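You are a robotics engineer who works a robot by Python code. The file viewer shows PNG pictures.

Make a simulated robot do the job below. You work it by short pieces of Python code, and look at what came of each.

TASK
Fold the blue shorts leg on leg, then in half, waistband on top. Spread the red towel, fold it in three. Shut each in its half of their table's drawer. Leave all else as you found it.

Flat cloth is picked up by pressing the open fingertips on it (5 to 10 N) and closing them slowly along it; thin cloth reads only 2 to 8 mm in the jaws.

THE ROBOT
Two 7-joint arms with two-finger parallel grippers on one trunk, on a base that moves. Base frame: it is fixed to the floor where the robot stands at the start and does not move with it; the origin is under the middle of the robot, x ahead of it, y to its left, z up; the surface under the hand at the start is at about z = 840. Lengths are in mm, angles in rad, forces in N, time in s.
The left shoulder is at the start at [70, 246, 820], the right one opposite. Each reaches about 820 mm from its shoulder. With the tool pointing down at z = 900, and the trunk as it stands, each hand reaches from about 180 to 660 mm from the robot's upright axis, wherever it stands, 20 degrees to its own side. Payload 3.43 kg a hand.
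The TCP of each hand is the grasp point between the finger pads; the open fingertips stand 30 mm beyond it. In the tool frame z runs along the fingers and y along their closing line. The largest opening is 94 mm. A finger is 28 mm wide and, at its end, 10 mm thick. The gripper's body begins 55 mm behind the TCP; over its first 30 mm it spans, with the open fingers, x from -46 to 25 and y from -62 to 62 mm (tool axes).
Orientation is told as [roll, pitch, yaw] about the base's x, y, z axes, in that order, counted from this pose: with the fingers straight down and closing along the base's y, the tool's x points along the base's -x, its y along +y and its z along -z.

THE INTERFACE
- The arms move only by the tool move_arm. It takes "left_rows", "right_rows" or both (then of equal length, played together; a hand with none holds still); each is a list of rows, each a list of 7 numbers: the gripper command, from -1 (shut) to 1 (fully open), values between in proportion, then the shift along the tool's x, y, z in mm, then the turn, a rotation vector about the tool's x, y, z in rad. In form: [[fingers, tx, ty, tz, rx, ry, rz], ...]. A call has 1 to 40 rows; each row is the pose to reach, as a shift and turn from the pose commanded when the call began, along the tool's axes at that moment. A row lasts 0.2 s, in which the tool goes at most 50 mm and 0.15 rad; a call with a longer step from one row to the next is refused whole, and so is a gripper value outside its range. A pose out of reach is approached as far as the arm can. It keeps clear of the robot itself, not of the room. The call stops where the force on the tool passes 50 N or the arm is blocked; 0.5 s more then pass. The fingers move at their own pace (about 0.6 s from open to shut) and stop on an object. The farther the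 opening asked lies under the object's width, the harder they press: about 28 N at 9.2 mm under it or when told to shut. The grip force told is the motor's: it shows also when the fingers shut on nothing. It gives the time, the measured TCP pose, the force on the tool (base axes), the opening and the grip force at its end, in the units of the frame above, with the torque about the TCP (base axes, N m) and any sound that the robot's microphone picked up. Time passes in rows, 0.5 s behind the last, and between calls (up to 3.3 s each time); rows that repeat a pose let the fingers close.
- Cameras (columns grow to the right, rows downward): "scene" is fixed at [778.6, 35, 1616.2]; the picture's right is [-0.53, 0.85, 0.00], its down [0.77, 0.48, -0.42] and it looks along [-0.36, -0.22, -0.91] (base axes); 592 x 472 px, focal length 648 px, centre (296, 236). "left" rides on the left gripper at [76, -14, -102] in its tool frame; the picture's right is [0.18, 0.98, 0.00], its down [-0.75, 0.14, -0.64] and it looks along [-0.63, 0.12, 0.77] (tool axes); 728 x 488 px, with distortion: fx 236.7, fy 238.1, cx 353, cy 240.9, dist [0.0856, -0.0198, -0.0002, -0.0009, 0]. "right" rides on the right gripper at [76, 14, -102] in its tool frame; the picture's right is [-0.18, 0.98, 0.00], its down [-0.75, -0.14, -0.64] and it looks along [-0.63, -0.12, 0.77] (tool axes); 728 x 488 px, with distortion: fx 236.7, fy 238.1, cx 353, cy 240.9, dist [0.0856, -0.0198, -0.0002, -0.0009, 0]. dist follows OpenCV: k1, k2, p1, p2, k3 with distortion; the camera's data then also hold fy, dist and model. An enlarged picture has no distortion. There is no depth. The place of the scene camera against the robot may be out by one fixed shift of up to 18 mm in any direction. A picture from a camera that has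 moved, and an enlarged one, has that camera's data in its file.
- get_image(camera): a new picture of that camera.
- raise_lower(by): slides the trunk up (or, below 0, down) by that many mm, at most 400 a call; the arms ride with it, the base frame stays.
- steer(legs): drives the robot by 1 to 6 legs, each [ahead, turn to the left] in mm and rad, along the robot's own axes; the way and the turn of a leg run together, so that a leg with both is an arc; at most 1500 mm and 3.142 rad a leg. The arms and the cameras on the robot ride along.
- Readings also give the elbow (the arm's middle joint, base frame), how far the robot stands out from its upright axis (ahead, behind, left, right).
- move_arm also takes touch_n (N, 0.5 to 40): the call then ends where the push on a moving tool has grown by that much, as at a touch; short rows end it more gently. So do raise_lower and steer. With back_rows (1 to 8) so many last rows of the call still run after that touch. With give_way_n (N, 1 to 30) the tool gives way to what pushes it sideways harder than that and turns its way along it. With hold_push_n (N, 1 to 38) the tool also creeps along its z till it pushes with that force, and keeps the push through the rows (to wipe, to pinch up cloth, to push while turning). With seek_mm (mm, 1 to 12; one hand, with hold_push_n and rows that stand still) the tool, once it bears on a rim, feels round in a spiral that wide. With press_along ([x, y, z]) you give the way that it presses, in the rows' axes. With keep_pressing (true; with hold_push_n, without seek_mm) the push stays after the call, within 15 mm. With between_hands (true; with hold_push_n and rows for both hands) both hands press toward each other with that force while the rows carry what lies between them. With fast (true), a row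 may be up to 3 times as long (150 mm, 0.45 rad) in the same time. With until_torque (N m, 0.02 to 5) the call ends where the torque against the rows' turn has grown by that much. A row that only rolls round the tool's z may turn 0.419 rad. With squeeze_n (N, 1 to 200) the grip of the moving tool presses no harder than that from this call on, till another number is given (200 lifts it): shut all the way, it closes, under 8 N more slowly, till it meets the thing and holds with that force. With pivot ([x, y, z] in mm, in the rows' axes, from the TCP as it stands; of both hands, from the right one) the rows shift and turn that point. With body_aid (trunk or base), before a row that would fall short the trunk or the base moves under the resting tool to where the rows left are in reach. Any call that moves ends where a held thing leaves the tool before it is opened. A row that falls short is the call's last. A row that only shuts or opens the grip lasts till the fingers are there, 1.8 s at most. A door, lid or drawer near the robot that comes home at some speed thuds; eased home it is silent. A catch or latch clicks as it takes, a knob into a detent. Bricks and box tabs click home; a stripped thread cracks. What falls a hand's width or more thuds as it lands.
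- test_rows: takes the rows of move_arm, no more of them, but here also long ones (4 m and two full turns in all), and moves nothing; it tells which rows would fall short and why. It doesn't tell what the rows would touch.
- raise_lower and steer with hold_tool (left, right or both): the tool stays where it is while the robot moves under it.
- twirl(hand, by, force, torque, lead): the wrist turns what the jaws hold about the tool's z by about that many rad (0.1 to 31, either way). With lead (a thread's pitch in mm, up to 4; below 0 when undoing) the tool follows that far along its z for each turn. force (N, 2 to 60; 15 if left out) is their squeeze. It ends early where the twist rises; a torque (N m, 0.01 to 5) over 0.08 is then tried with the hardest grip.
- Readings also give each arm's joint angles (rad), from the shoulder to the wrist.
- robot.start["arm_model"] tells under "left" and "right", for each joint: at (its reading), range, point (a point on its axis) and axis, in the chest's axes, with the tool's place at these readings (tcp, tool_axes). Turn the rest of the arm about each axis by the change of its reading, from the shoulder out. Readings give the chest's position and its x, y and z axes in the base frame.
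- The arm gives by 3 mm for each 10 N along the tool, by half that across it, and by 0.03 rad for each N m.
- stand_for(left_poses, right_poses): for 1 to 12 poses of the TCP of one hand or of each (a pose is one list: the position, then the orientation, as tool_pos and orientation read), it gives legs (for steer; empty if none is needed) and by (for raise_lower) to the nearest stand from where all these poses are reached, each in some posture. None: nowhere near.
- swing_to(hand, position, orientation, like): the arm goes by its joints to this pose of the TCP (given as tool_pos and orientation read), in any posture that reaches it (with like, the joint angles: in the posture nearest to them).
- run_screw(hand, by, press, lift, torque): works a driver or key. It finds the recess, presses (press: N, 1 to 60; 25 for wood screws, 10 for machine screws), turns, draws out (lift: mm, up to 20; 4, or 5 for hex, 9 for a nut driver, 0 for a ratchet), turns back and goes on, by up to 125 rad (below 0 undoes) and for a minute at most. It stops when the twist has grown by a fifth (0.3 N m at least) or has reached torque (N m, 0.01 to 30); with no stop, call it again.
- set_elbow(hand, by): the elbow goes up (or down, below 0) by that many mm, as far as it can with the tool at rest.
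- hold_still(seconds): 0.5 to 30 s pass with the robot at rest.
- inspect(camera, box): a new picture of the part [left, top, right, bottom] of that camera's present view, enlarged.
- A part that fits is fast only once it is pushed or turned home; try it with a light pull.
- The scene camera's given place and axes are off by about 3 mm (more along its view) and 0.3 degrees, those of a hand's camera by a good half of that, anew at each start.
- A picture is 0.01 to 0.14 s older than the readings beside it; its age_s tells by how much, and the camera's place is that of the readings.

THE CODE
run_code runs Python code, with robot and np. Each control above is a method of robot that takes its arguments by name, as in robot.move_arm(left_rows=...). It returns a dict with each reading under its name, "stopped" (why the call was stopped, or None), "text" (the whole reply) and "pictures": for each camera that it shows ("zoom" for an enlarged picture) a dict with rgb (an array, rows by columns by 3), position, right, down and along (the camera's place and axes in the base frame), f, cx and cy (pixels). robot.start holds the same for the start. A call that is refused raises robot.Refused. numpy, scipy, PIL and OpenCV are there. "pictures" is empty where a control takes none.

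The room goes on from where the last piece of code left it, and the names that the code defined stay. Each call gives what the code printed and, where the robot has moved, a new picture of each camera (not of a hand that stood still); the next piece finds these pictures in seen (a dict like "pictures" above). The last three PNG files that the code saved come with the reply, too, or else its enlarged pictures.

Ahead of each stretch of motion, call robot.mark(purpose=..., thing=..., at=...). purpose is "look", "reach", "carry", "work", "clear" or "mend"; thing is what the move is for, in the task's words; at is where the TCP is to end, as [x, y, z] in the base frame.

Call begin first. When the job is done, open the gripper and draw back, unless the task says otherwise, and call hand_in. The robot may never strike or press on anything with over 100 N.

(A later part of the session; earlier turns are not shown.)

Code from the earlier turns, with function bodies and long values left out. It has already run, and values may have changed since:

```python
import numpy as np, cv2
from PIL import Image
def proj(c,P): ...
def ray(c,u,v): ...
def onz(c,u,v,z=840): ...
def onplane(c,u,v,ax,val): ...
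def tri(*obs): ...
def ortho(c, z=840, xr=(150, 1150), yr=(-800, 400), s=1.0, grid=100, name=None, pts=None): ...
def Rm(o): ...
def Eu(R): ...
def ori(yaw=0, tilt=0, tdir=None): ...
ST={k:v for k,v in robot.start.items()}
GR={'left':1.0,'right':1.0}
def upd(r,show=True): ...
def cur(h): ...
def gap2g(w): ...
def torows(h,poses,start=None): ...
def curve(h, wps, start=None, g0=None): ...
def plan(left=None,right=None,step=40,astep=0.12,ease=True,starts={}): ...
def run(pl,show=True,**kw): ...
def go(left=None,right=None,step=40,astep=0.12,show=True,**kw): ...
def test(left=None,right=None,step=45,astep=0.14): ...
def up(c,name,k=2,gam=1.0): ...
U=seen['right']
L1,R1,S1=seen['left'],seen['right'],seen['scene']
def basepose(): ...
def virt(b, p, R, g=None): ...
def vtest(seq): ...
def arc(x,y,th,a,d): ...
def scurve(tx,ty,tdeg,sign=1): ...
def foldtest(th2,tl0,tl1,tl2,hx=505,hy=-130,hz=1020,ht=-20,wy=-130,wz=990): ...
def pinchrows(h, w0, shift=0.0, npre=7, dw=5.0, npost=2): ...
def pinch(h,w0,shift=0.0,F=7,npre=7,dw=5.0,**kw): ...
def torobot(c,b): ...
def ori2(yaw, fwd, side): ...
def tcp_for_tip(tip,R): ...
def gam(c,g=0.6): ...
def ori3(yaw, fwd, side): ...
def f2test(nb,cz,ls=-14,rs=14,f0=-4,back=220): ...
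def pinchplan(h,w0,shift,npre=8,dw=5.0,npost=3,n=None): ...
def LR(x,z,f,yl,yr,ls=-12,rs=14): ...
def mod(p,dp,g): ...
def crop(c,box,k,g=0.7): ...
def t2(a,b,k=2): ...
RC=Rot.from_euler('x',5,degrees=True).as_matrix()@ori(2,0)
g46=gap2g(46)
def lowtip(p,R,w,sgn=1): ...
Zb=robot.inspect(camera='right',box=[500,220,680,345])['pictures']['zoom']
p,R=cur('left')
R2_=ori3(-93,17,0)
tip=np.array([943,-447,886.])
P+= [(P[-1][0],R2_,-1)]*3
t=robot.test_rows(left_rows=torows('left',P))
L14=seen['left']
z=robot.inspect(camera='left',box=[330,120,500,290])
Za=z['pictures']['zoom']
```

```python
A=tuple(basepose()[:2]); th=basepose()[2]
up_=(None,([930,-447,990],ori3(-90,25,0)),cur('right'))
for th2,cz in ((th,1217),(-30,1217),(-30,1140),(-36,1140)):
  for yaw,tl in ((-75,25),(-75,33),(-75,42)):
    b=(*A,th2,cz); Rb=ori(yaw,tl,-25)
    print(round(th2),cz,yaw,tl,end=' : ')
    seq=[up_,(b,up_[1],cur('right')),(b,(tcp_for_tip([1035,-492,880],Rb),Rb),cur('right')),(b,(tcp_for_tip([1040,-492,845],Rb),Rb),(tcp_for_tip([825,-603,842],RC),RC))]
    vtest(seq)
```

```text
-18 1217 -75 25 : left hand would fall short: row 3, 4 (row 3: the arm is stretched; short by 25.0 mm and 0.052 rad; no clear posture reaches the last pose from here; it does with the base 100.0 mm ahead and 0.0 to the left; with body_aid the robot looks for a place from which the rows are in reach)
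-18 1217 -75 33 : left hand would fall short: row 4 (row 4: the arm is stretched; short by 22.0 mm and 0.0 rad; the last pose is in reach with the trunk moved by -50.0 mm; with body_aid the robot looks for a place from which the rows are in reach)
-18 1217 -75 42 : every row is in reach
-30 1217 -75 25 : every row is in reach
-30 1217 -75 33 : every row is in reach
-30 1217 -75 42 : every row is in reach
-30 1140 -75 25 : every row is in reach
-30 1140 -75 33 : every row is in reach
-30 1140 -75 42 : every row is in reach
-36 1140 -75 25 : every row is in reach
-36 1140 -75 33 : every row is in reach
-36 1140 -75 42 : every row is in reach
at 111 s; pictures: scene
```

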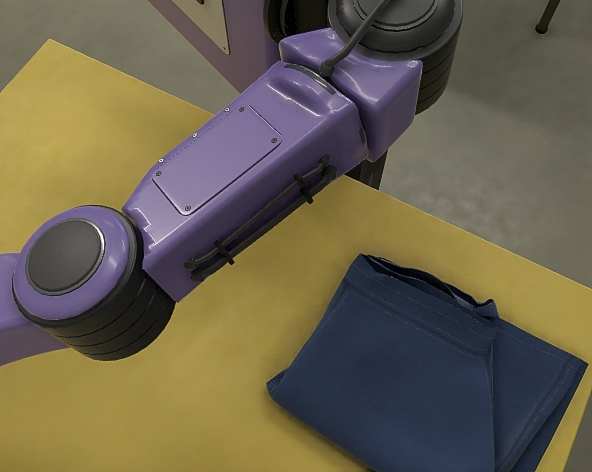

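```python
p,R=cur('left'); Rb=ori(-60,30,-20); g50=gap2g(50)
Lw=[(p+[-3,0,22],R,gap2g(20)),(tcp_for_tip([995,-480,925],Rb),Rb,g50)]
t=test(left=Lw,step=20)
if 'every row' in t['text']:
    robot.mark(purpose='mend',thing="red towel",at=[float(x) for x in Lw[-1][0]])
    r=go(left=Lw,step=18,astep=0.1)
    z=robot.inspect(camera='left',box=[220,40,520,280]); Zc=z['pictures']['zoom']; up(Zc,'a.png',2,0.7)
```

```text
7 rows: every row is in reach
t=113.9 stopped=None
 left: p=[980.9, -475.3, 950.9] o=[0.356, -0.389, -1.122] F=[-2.0, -0.6, 1.7] gap=49.8 gf=0.0 elb=[716.0, -167.0, 1190.0]
 right: p=[825.0, -605.1, 914.4] o=[0.086, -0.003, 0.031] F=[-0.2, -0.5, -1.3] gap=45.0 gf=0.1 elb=[531.0, -711.0, 1240.0]
 base=[295.4, -301.8, -0.31] chest=[295.3, -299.8, 1217.1]
 left joints allow a turn about the tool's z of: [3.491, -2.443] | stops so far: 1
at 114 s; pictures: scene, left, a.png
```

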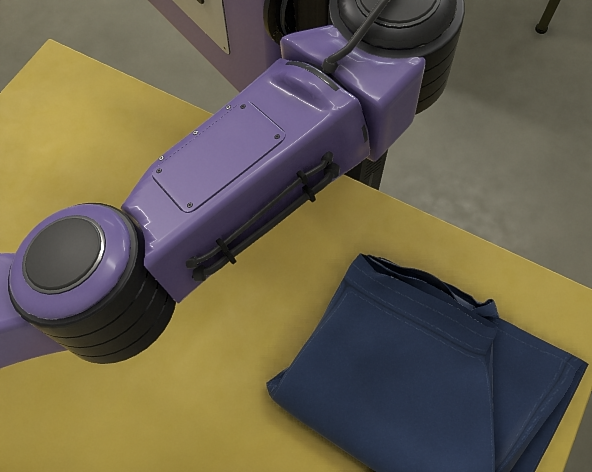

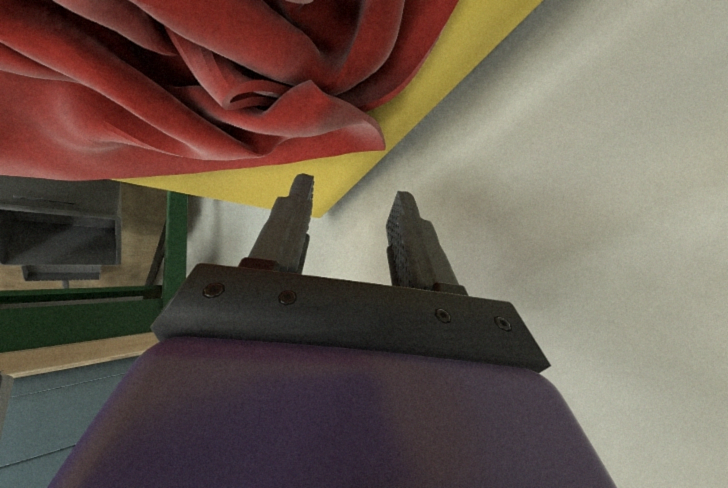

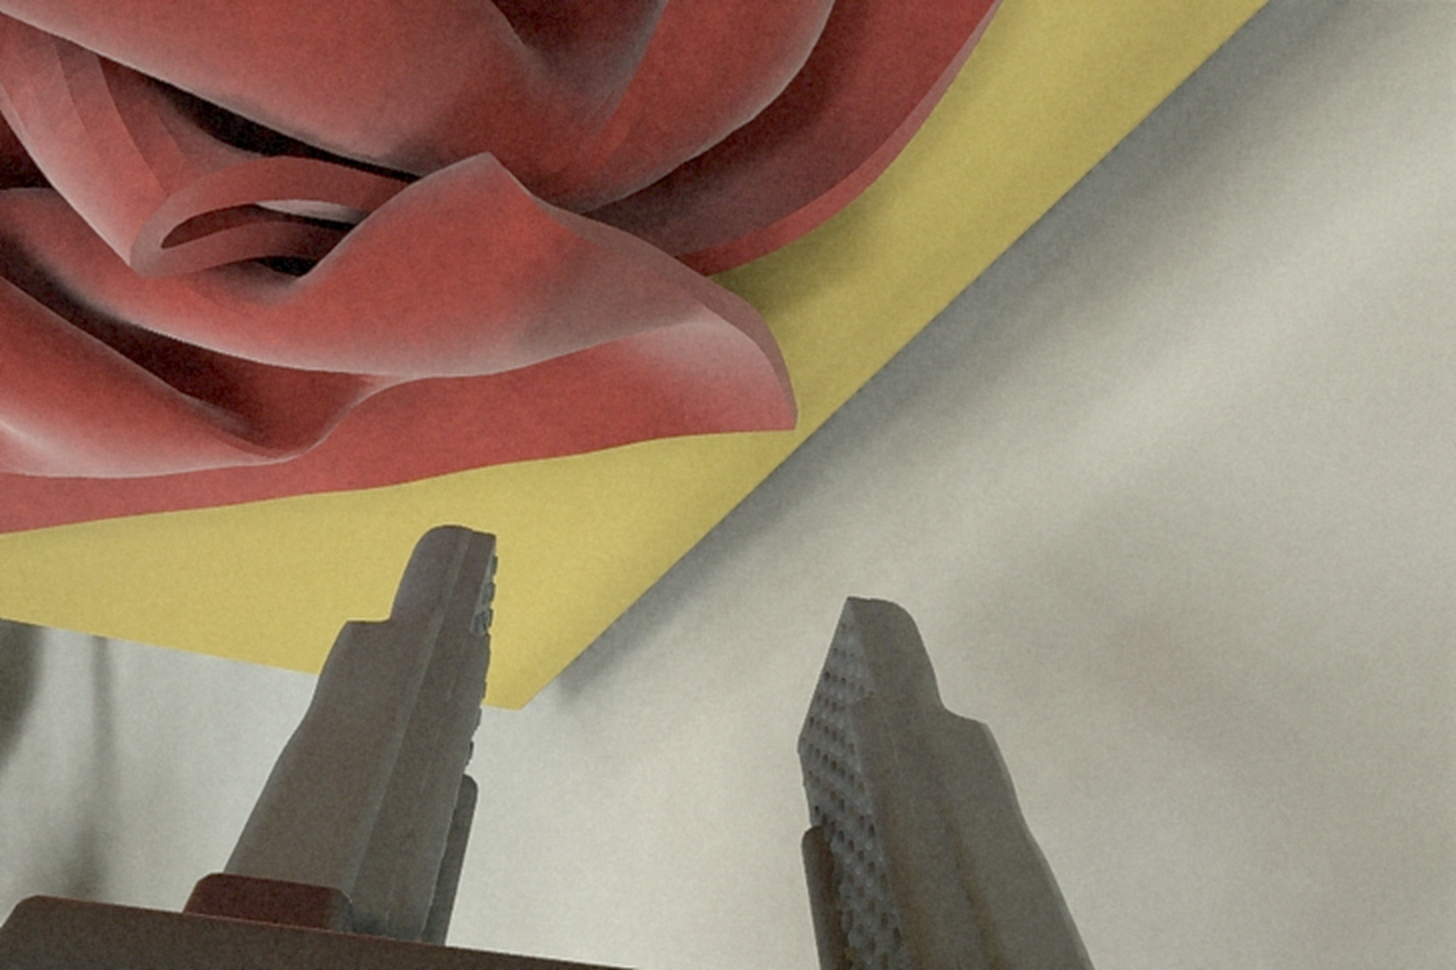

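```python
L15=seen['left']
print('B',tri((Za,710/1.6,486/1.6),(Zc,795/2,429/2)),tri((L14,442,225),(L15,385,150)))
print('arch',tri((Za,450/1.6,338/1.6),(Zc,705/2,312/2)))
print('short edge',[onz(Zc,u/2,v/2,845).round()[:2] for u,v in ((795,429),(650,440),(450,472),(200,512),(0,532))])
print('table corner',onz(Zc,522/2,709/2,840).round())
ortho(gam(L15,0.7),z=846,xr=(850,1130),yr=(-660,-340),s=3.2,grid=50,name='b.png')
```

```text
B (array([ 991.4, -445.9,  917.1]), [1.9, 1.9]) (array([ 997. , -448.5,  911.7]), [1.8, 1.8])
arch (array([ 948.4, -427.3,  928.3]), [7.9, 7.9])
short edge [array([1068., -480.]), array([1039., -500.]), array([1005., -530.]), array([ 965., -565.]), array([ 934., -587.])]
table corner [1086. -612.  840.]
at 114 s; pictures: b.png
```

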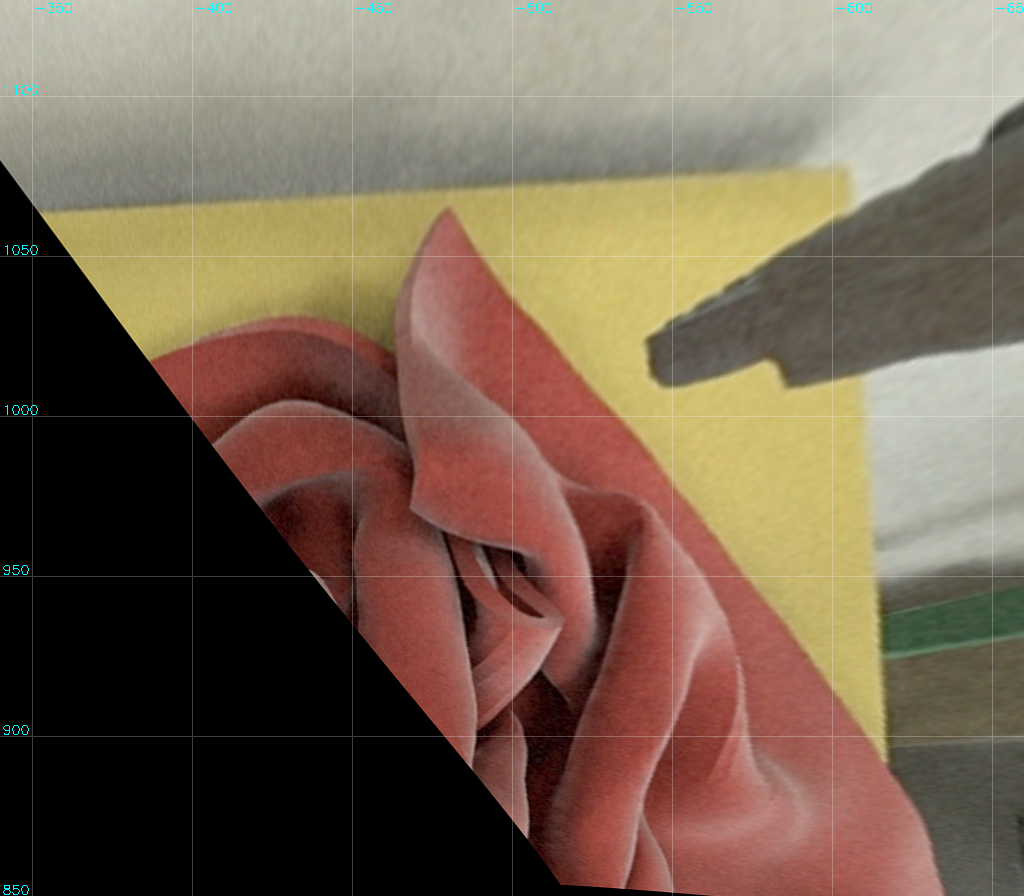

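```python
R16=robot.get_image(camera='right')['pictures']['right']
ortho(gam(R16,0.7),z=848,xr=(760,940),yr=(-680,-500),s=4.5,grid=20,name='b.png')
print('wall at the door',[onz(L1,u,v,0).round() for u,v in((405,167),(495,175))], 'skirting',[onz(U,u,v,0).round() for u,v in((225,170),(330,174))])
```

```text
wall at the door [array([935., 536.,   0.]), array([ 889., 1124.,    0.])] skirting [array([1110., -785.,    0.]), array([1068., -278.,    0.])]
at 114 s; pictures: b.png
```

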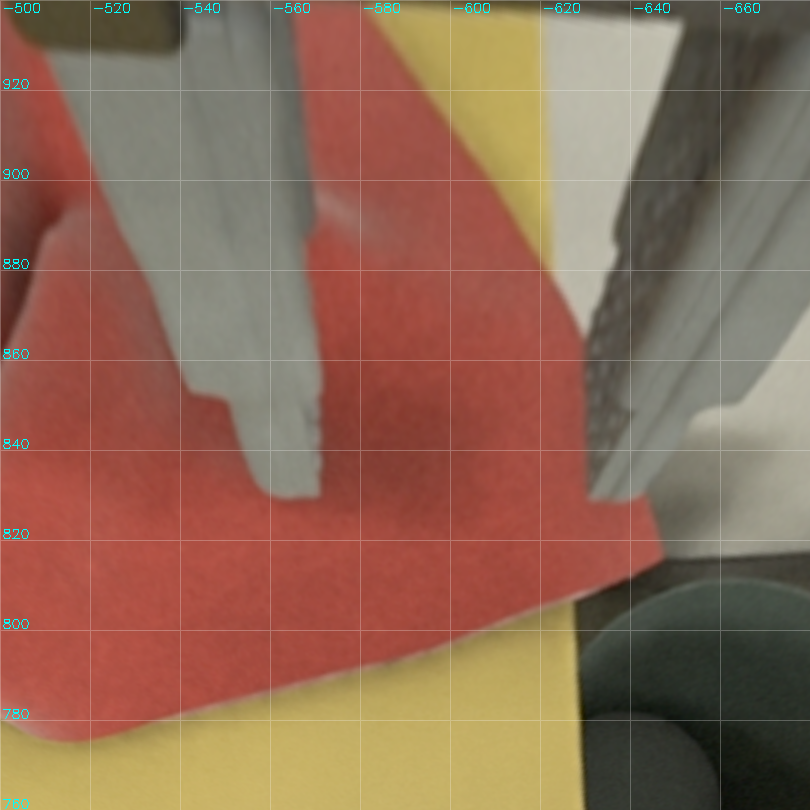

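```python
RC=ori3(7,0,18); w=40; g=gap2g(w)
tipC=np.array([835,-616,851.])
Rw=[(lowtip(tipC+[0,-3,18],RC,w,-1),RC,g),(lowtip(tipC,RC,w,-1),RC,g)]
t=test(right=Rw+[(lowtip(tipC-[0,0,9],RC,0,-1),RC,g)],step=12)
if 'every row' in t['text']:
    robot.mark(purpose='reach',thing="red towel",at=[float(x) for x in Rw[-1][0]])
    r=go(right=Rw,step=14,astep=0.09)
    z=robot.inspect(camera='right',box=[270,110,440,240]); up(z['pictures']['zoom'],'a.png',1.5,0.7)
```

```text
9 rows: every row is in reach
t=115.8 stopped=None
 left: p=[980.8, -475.3, 950.8] o=[0.356, -0.387, -1.122] F=[-1.9, -0.4, 1.9] gap=49.8 gf=0.2 elb=[716.0, -167.0, 1190.0]
 right: p=[839.8, -643.8, 873.1] o=[0.316, -0.033, 0.178] F=[-1.4, -0.9, -1.7] gap=40.5 gf=0.0 elb=[532.0, -706.0, 1177.0]
 base=[295.4, -301.8, -0.31] chest=[295.3, -299.9, 1217.1]
 right joints allow a turn about the tool's z of: [3.142, -3.316] | stops so far: 1
at 116 s; pictures: scene, right, a.png
```

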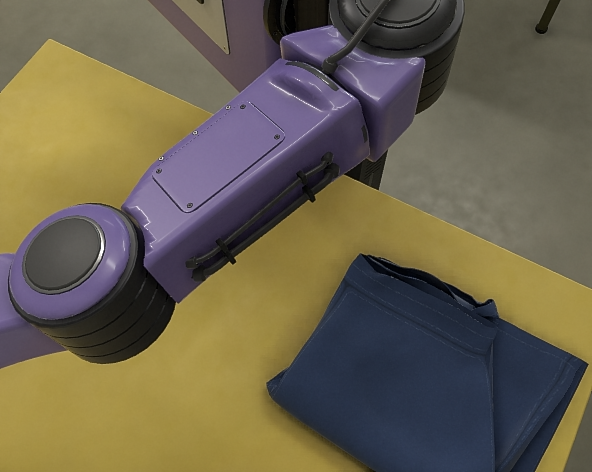

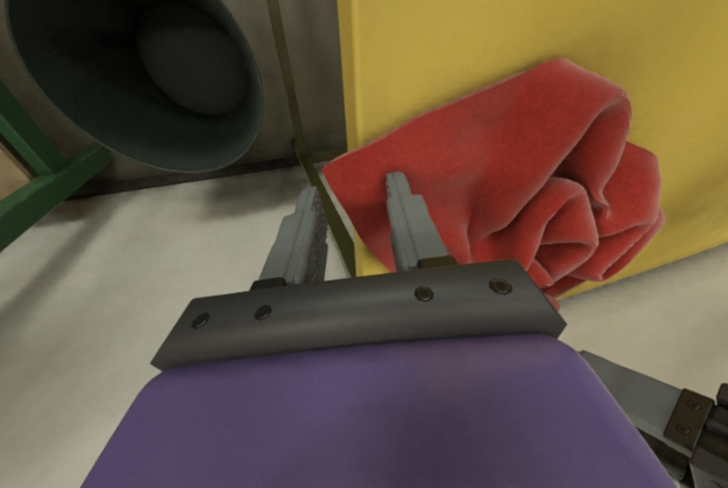

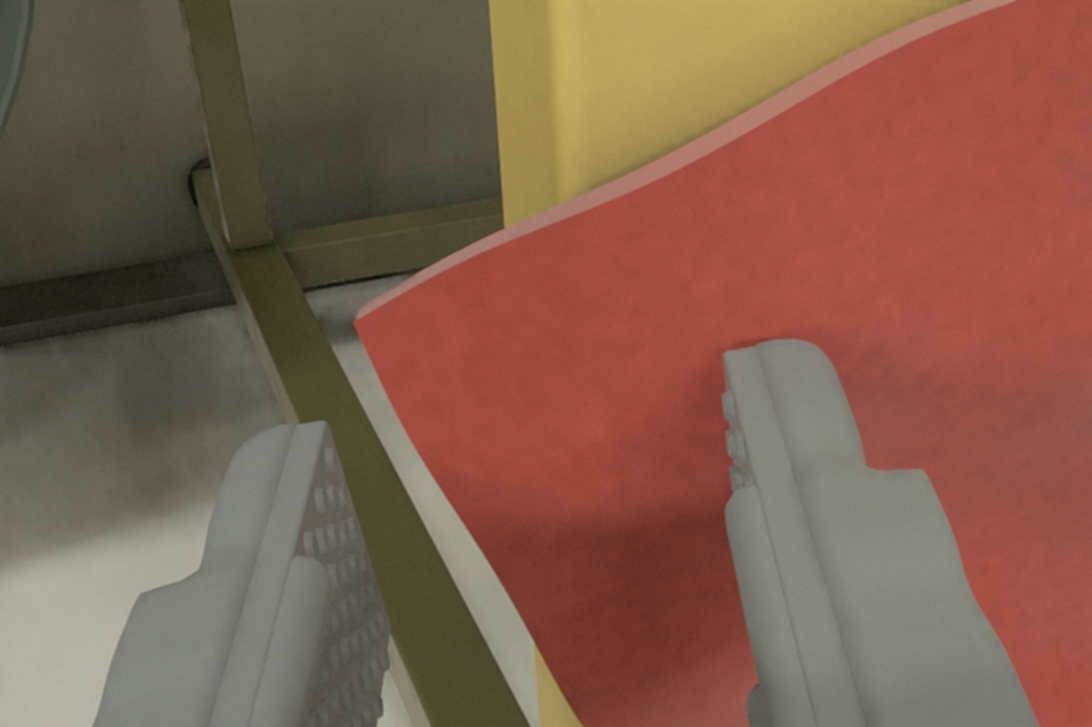

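```python
p,R=cur('right'); d=R.T@[0,0,-1.]
r=upd(robot.move_arm(right_rows=pinchrows('right',40,18,npre=5,dw=5,npost=4),hold_push_n=4,press_along=[float(x) for x in d])); GR['right']=-1.0
z=robot.inspect(camera='right',box=[270,110,440,240]); up(z['pictures']['zoom'],'a.png',1.5,0.7)
```

```text
t=119.4 stopped=None
 left: p=[980.4, -475.3, 951.1] o=[0.356, -0.387, -1.122] F=[-1.7, -1.8, 1.6] gap=49.8 gf=0.1 elb=[716.0, -166.0, 1190.0]
 right: p=[836.8, -629.3, 871.9] o=[0.311, -0.042, 0.18] F=[0.9, -4.3, 3.5] gap=7.0 gf=3.9 elb=[531.0, -709.0, 1183.0]
 base=[295.4, -301.8, -0.31] chest=[295.1, -300.0, 1217.1]
 right joints allow a turn about the tool's z of: [3.142, -3.316] | stops so far: 1
at 119 s; pictures: scene, right, a.png
```

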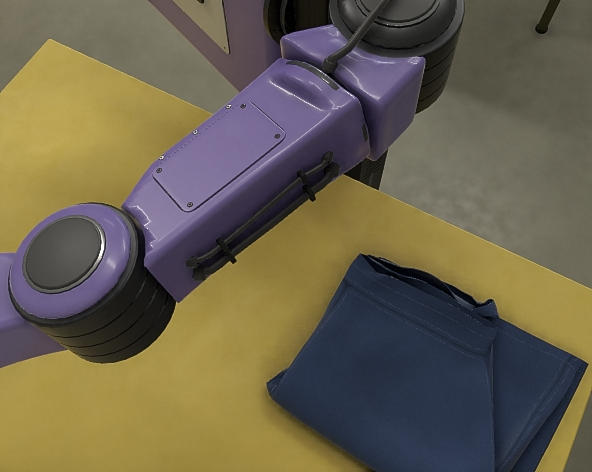

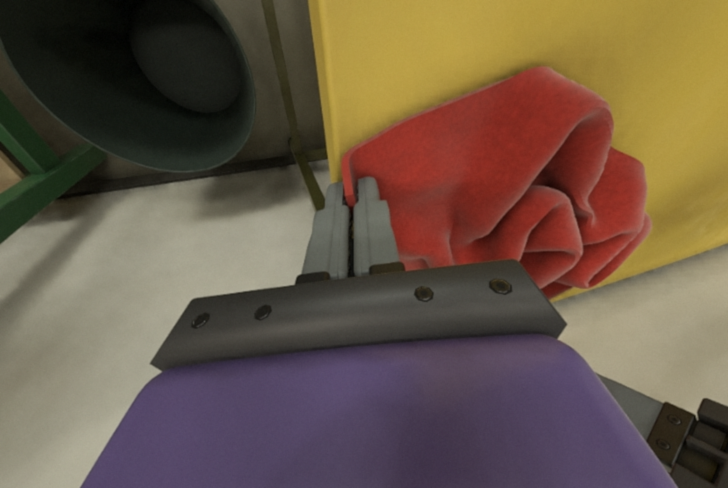

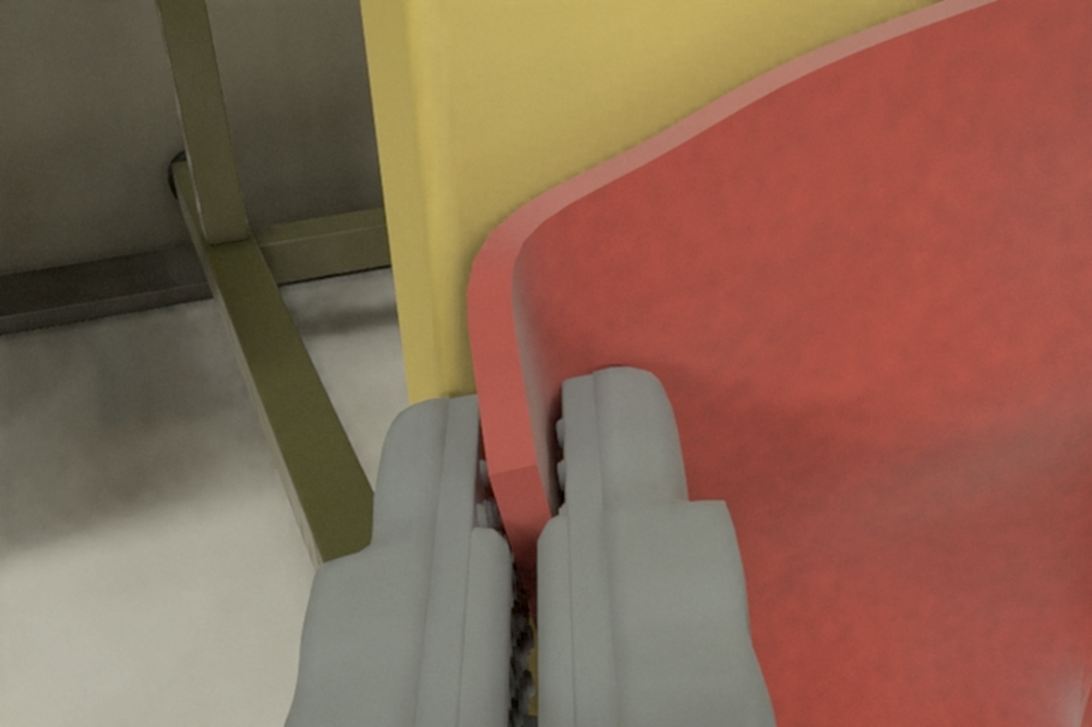

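```python
p,R=cur('right'); pl,Rl=cur('left')
Rw=[(p+[-12,2,14],R,-1),(tcp_for_tip([760,-600,880],ori3(9,0,12)),ori3(9,0,12),-1),(tcp_for_tip([680,-575,885],ori3(10,0,8)),ori3(10,0,8),-1)]
Lw=[(pl+[-8,3,15],Rl,g50),([940,-450,1000],ori(-85,20,-20),g50),([900,-440,1010],ori(-110,10,-20),g50)]
P=plan(left=Lw,right=Rw,step=18,astep=0.1)
P={'left':[(pl,Rl,g50)]*2+P['left'],'right':[(p,R,-1)]*2+P['right']}
t=robot.test_rows(**{h+'_rows':torows(h,P[h]) for h in P});print(t['text'])
if 'every row' in t['text']:
    robot.mark(purpose='work',thing="red towel",at=[float(x) for x in Rw[-1][0]])
    r=run(P)
```

```text
every row is in reach
t=122.8 stopped=None
 left: p=[899.9, -439.7, 1009.8] o=[0.175, -0.004, -1.92] F=[-2.0, -2.2, 1.7] gap=49.8 gf=0.2 elb=[726.0, -125.0, 1222.0]
 right: p=[679.7, -577.3, 912.6] o=[0.143, -0.023, 0.23] F=[-0.3, -0.6, -1.3] gap=3.0 gf=27.7 elb=[460.0, -779.0, 1283.0]
 base=[295.4, -301.8, -0.31] chest=[295.3, -299.9, 1215.6]
 left joints allow a turn about the tool's z of: [2.793, -4.014] | right joints allow a turn about the tool's z of: [3.665, -3.84] | stops so far: 1
at 123 s; pictures: scene, right, left
```

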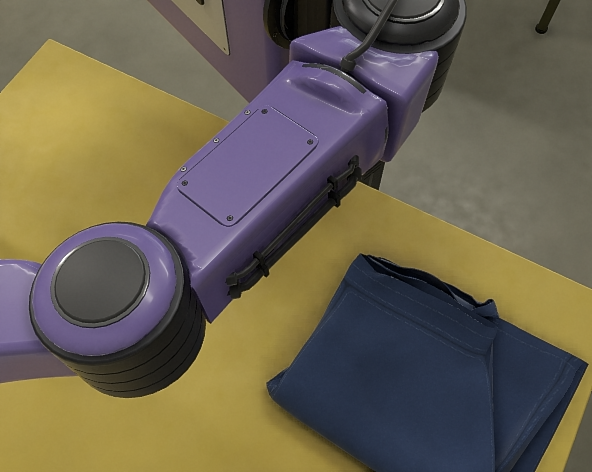

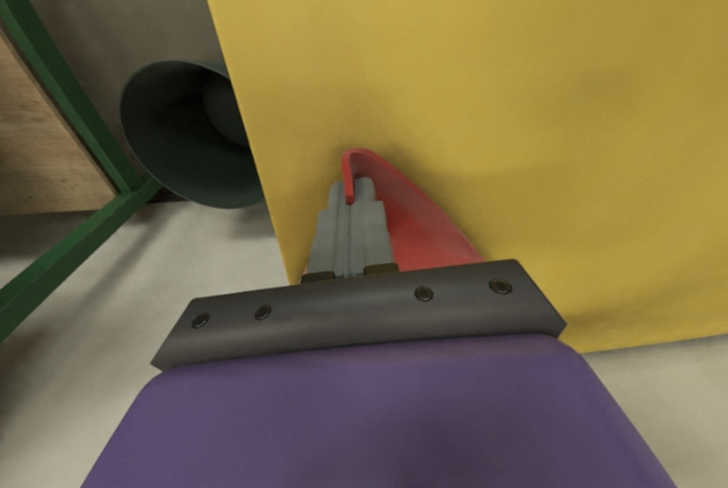

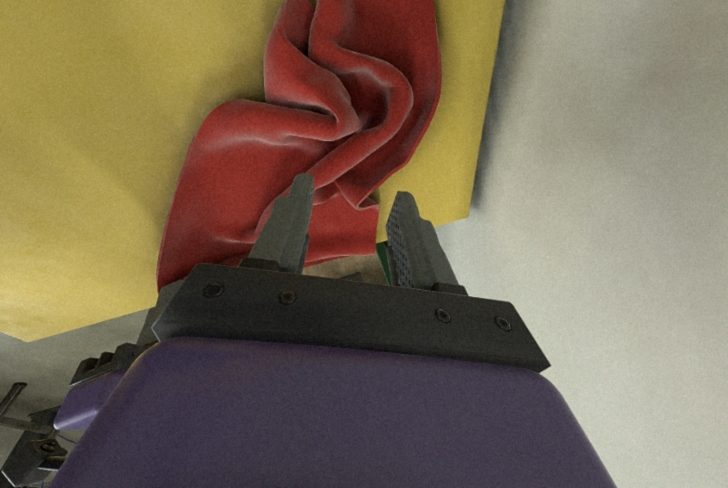

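```python
L17=seen['left']
z=robot.inspect(camera='left',box=[140,90,470,300]); Zc=z['pictures']['zoom']; up(Zc,'a.png',2,0.7)
ortho(gam(Zc,0.7),z=845,xr=(640,1100),yr=(-720,-300),s=2.4,grid=50,name='b.png')
print('B',onz(L17,375,254,845).round())
```

```text
B [ 933. -641.  845.]
at 123 s; pictures: a.png, b.png
```

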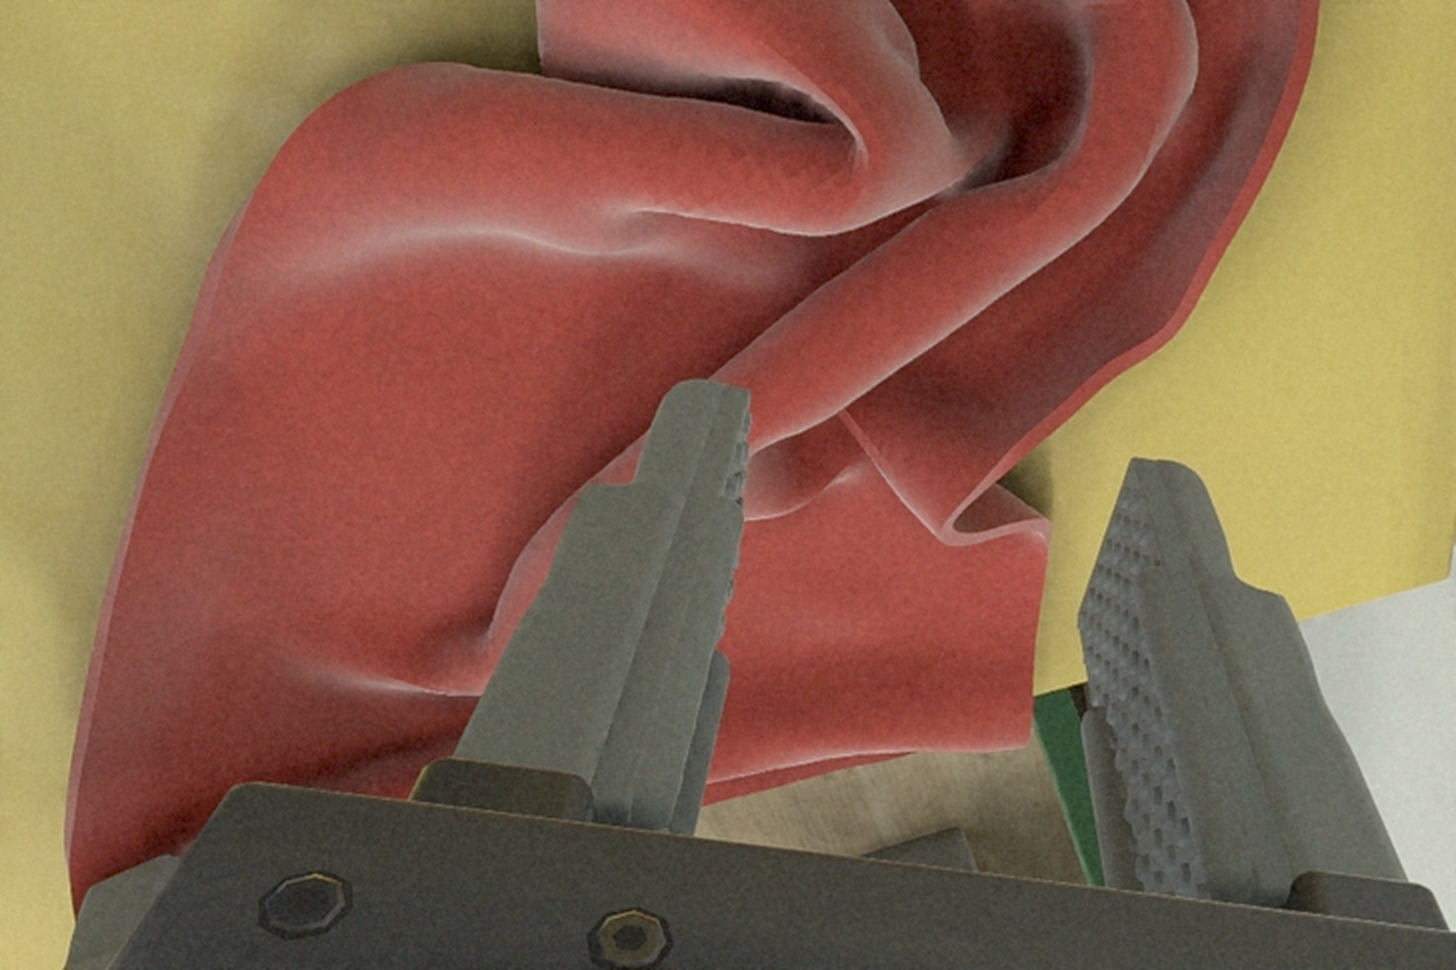

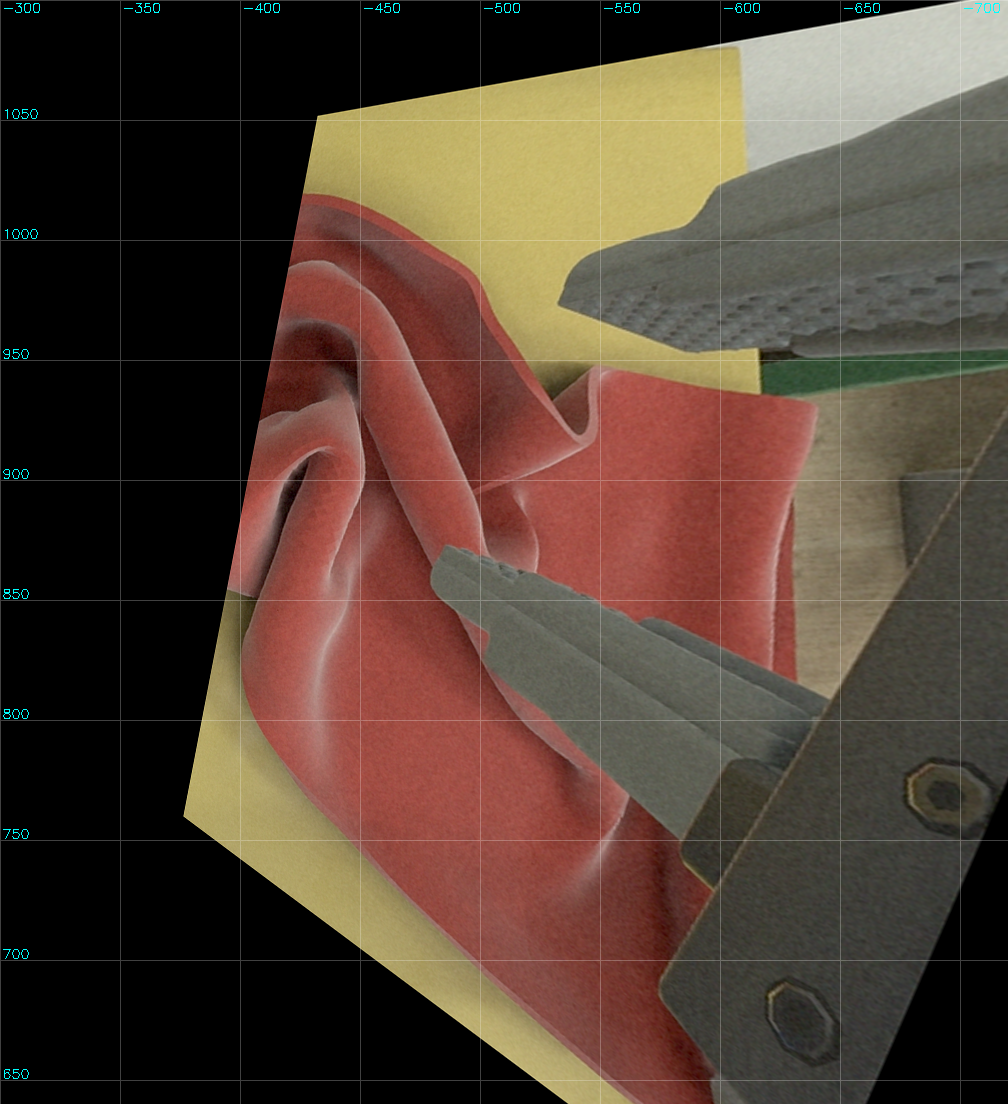

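```python
Rw=[(tcp_for_tip([600,-535,890],ori3(3,0,5)),ori3(3,0,5),-1),(tcp_for_tip([525,-490,892],ori3(-2,-5,0)),ori3(-2,-5,0),-1)]
Lw=[([850,-470,1010],ori(-150,10,-50),g46),([790,-520,1000],ori(-192,10,-60),g46)]
t=test(left=Lw,right=Rw,step=20)
for tl in (-4,0,6,12):
    Rb=ori(-200,tl,-110) if tl<=0 else ori(-200,tl,-20)
    print(tl,end=' '); vtest([(None,Lw[0][:2],Rw[0][:2]),(None,Lw[1][:2],Rw[1][:2]),(None,(tcp_for_tip([765,-575,842],Rb),Rb),None)])
if 'every row' in t['text']:
    robot.mark(purpose='work',thing="red towel",at=[float(x) for x in Rw[-1][0]])
    r=go(left=Lw,right=Rw,step=20,astep=0.12)
```

```text
12 rows: every row is in reach
-4 every row is in reach
0 every row is in reach
6 every row is in reach
12 every row is in reach
t=125.9 stopped=None
 left: p=[790.1, -519.9, 999.6] o=[0.131, 0.119, 2.941] F=[-3.5, -3.8, 2.4] gap=47.1 gf=0.1 elb=[718.0, -160.0, 1191.0]
 right: p=[527.8, -490.3, 921.8] o=[-0.009, 0.093, 0.024] F=[-0.2, -0.2, -0.8] gap=3.0 gf=27.3 elb=[487.0, -725.0, 1342.0]
 base=[295.4, -301.8, -0.31] chest=[295.4, -299.8, 1217.3]
 left joints allow a turn about the tool's z of: [1.745, -5.061] | right joints allow a turn about the tool's z of: [2.443, -4.712] | stops so far: 1
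at 126 s; pictures: scene, right, left
```

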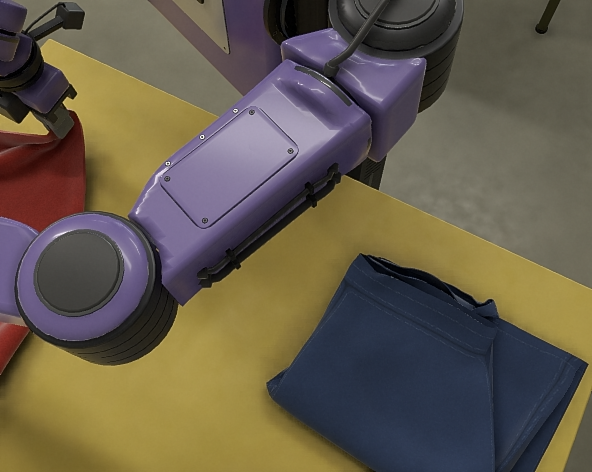

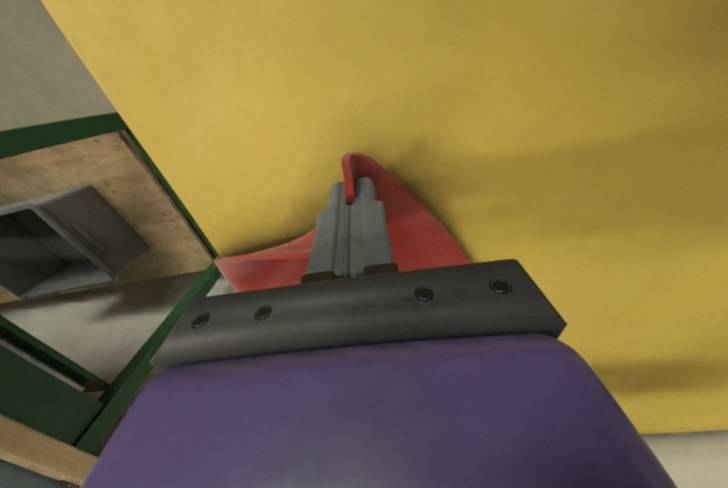

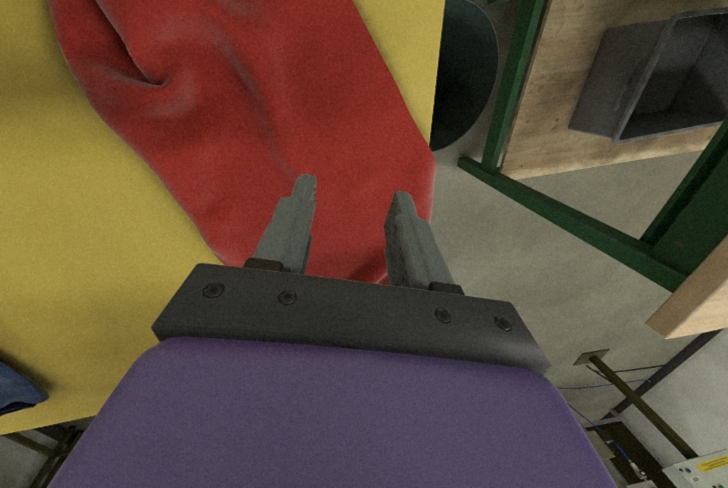

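```python
L18,R18,S18=seen['left'],seen['right'],seen['scene']
a=ortho(gam(L18,0.7),z=844,xr=(480,950),yr=(-760,-300),s=1.7,grid=50)
b=ortho(gam(R18,0.7),z=844,xr=(480,950),yr=(-760,-300),s=1.7,grid=50)
Image.fromarray(np.hstack([a,b])).save('a.png')
z=robot.inspect(camera='right',box=[180,200,340,310]); up(z['pictures']['zoom'],'b.png',1.5,0.7); Zr=z['pictures']['zoom']
z=robot.inspect(camera='left',box=[350,110,500,290]); up(z['pictures']['zoom'],'c.png',1.6,0.7); Zl=z['pictures']['zoom']
```

```text
at 127 s; pictures: a.png, b.png, c.png
```

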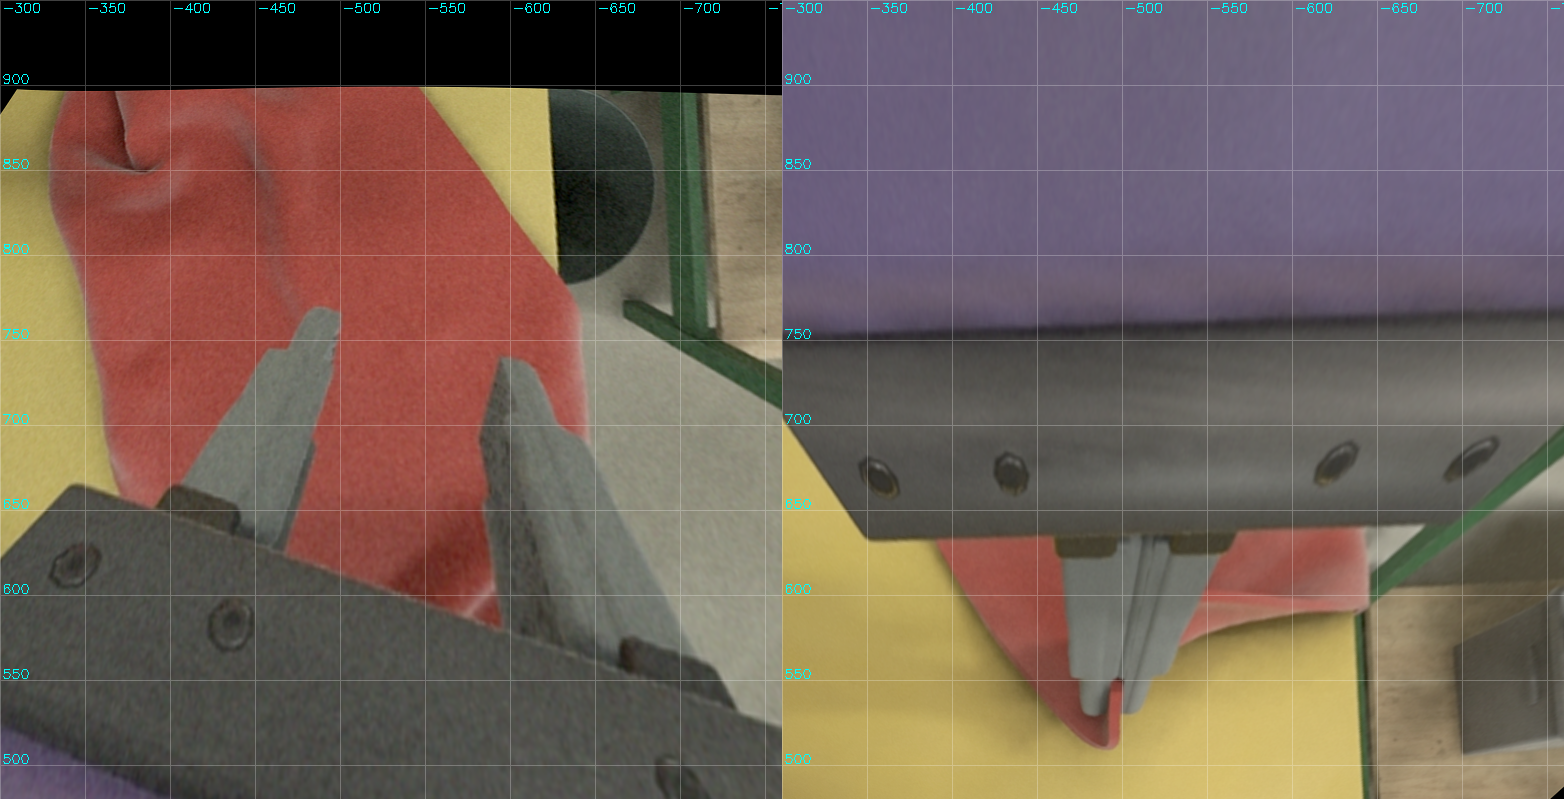

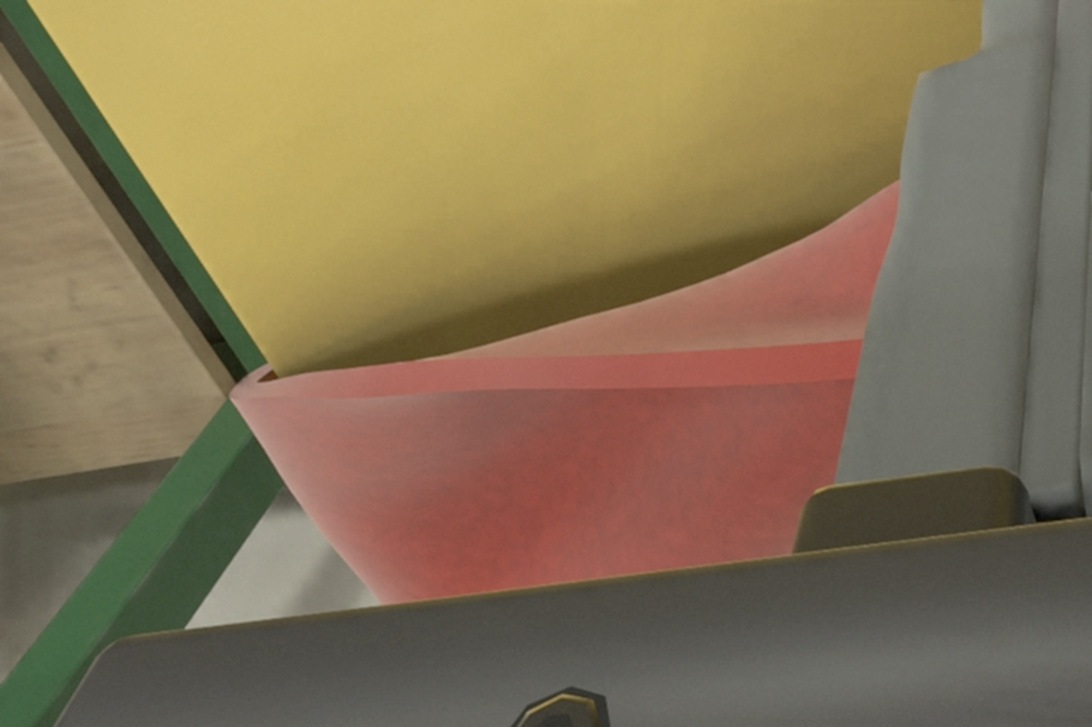

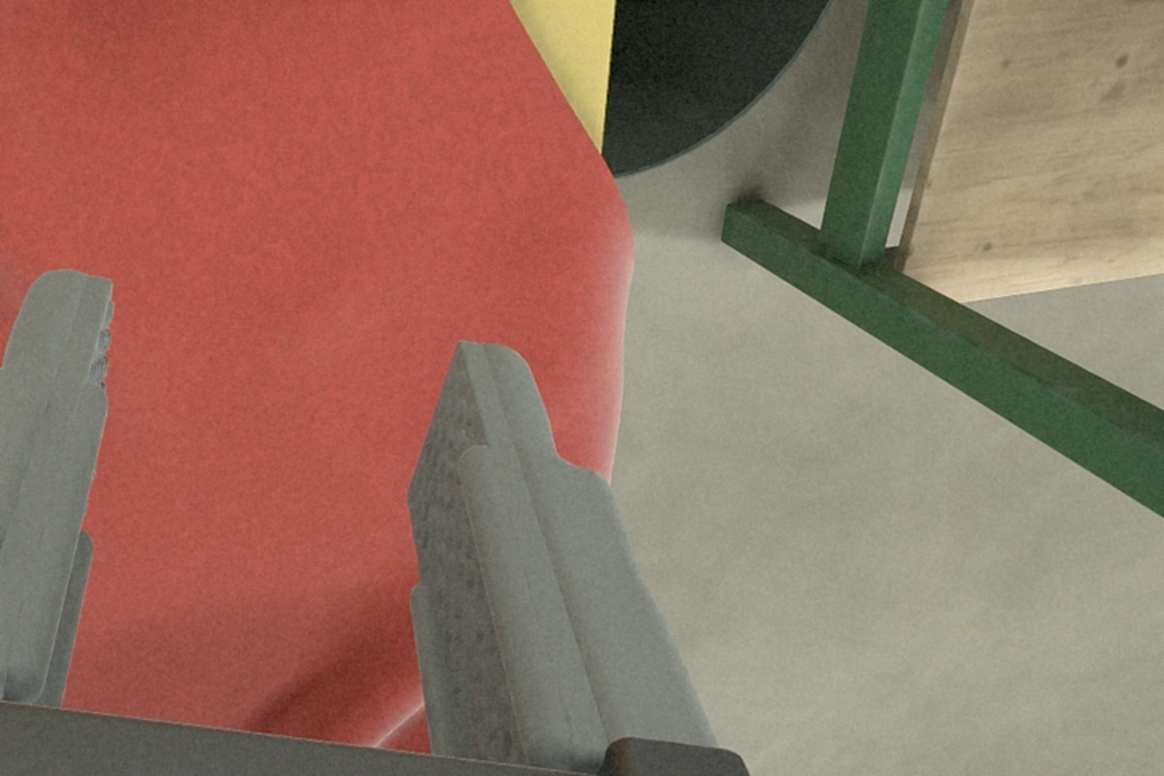

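```python
b=basepose(); e=arc(b[0],b[1],np.radians(b[2]),-170,np.radians(3.4-b[2])); nb=(e[0],e[1],np.degrees(e[2])); print(nb)
robot.mark(purpose='work',thing="red towel",at=[410,-200,915])
r=upd(robot.steer(legs=[[-170,float(np.radians(3.4-b[2]))]]))
```

```text
(np.float64(127.73072434894391), np.float64(-278.4582973643455), np.float64(3.3999999999999986))
t=129.2 stopped=None
 left: p=[667.5, -305.8, 1000.5] o=[0.133, 0.12, -2.976] F=[-1.7, -4.3, 1.6] gap=47.1 gf=0.0 elb=[473.0, 4.0, 1192.0]
 right: p=[412.0, -371.5, 923.1] o=[-0.011, 0.089, 0.387] F=[0.3, -0.1, -0.5] gap=3.0 gf=27.3 elb=[459.0, -606.0, 1343.0]
 base=[127.3, -275.7, 0.053] chest=[126.6, -276.9, 1217.4]
 stops so far: 1
at 129 s; pictures: scene, right, left
```

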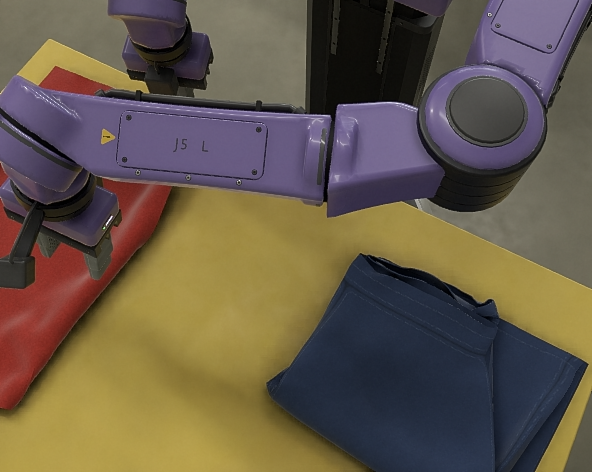

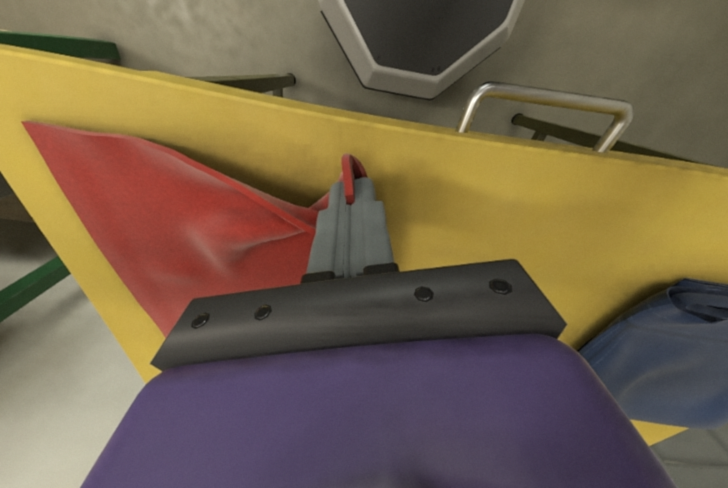

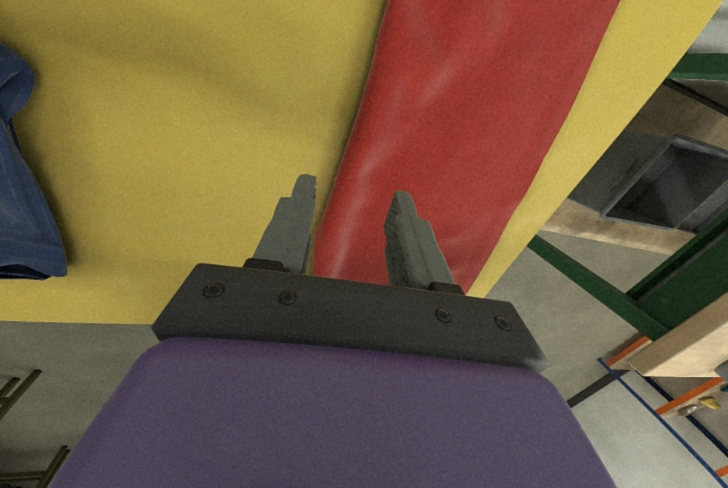

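```python
L19,R19,S19=seen['left'],seen['right'],seen['scene']
SO=np.array([0,0,0.])
def maps(cs,z=844,xr=(340,1100),yr=(-680,-60),s=1.0,name='a.png',grid=50,g=0.7):
    Image.fromarray(np.hstack([ortho(gam(c,g),z=z,xr=xr,yr=yr,s=s,grid=grid) for c in cs])).save(name)
maps([L19,R19,S19])
print('B',onz(R19,23,122,845).round(),onz(S19,55,66,851).round(),tri((R19,23,122),(S19,55,66)))
```

```text
B [ 428. -602.  845.] [ 426. -605.  851.] (array([ 426.7, -604.3,  847.4]), [3.3, 3.3])
at 129 s; pictures: a.png
```

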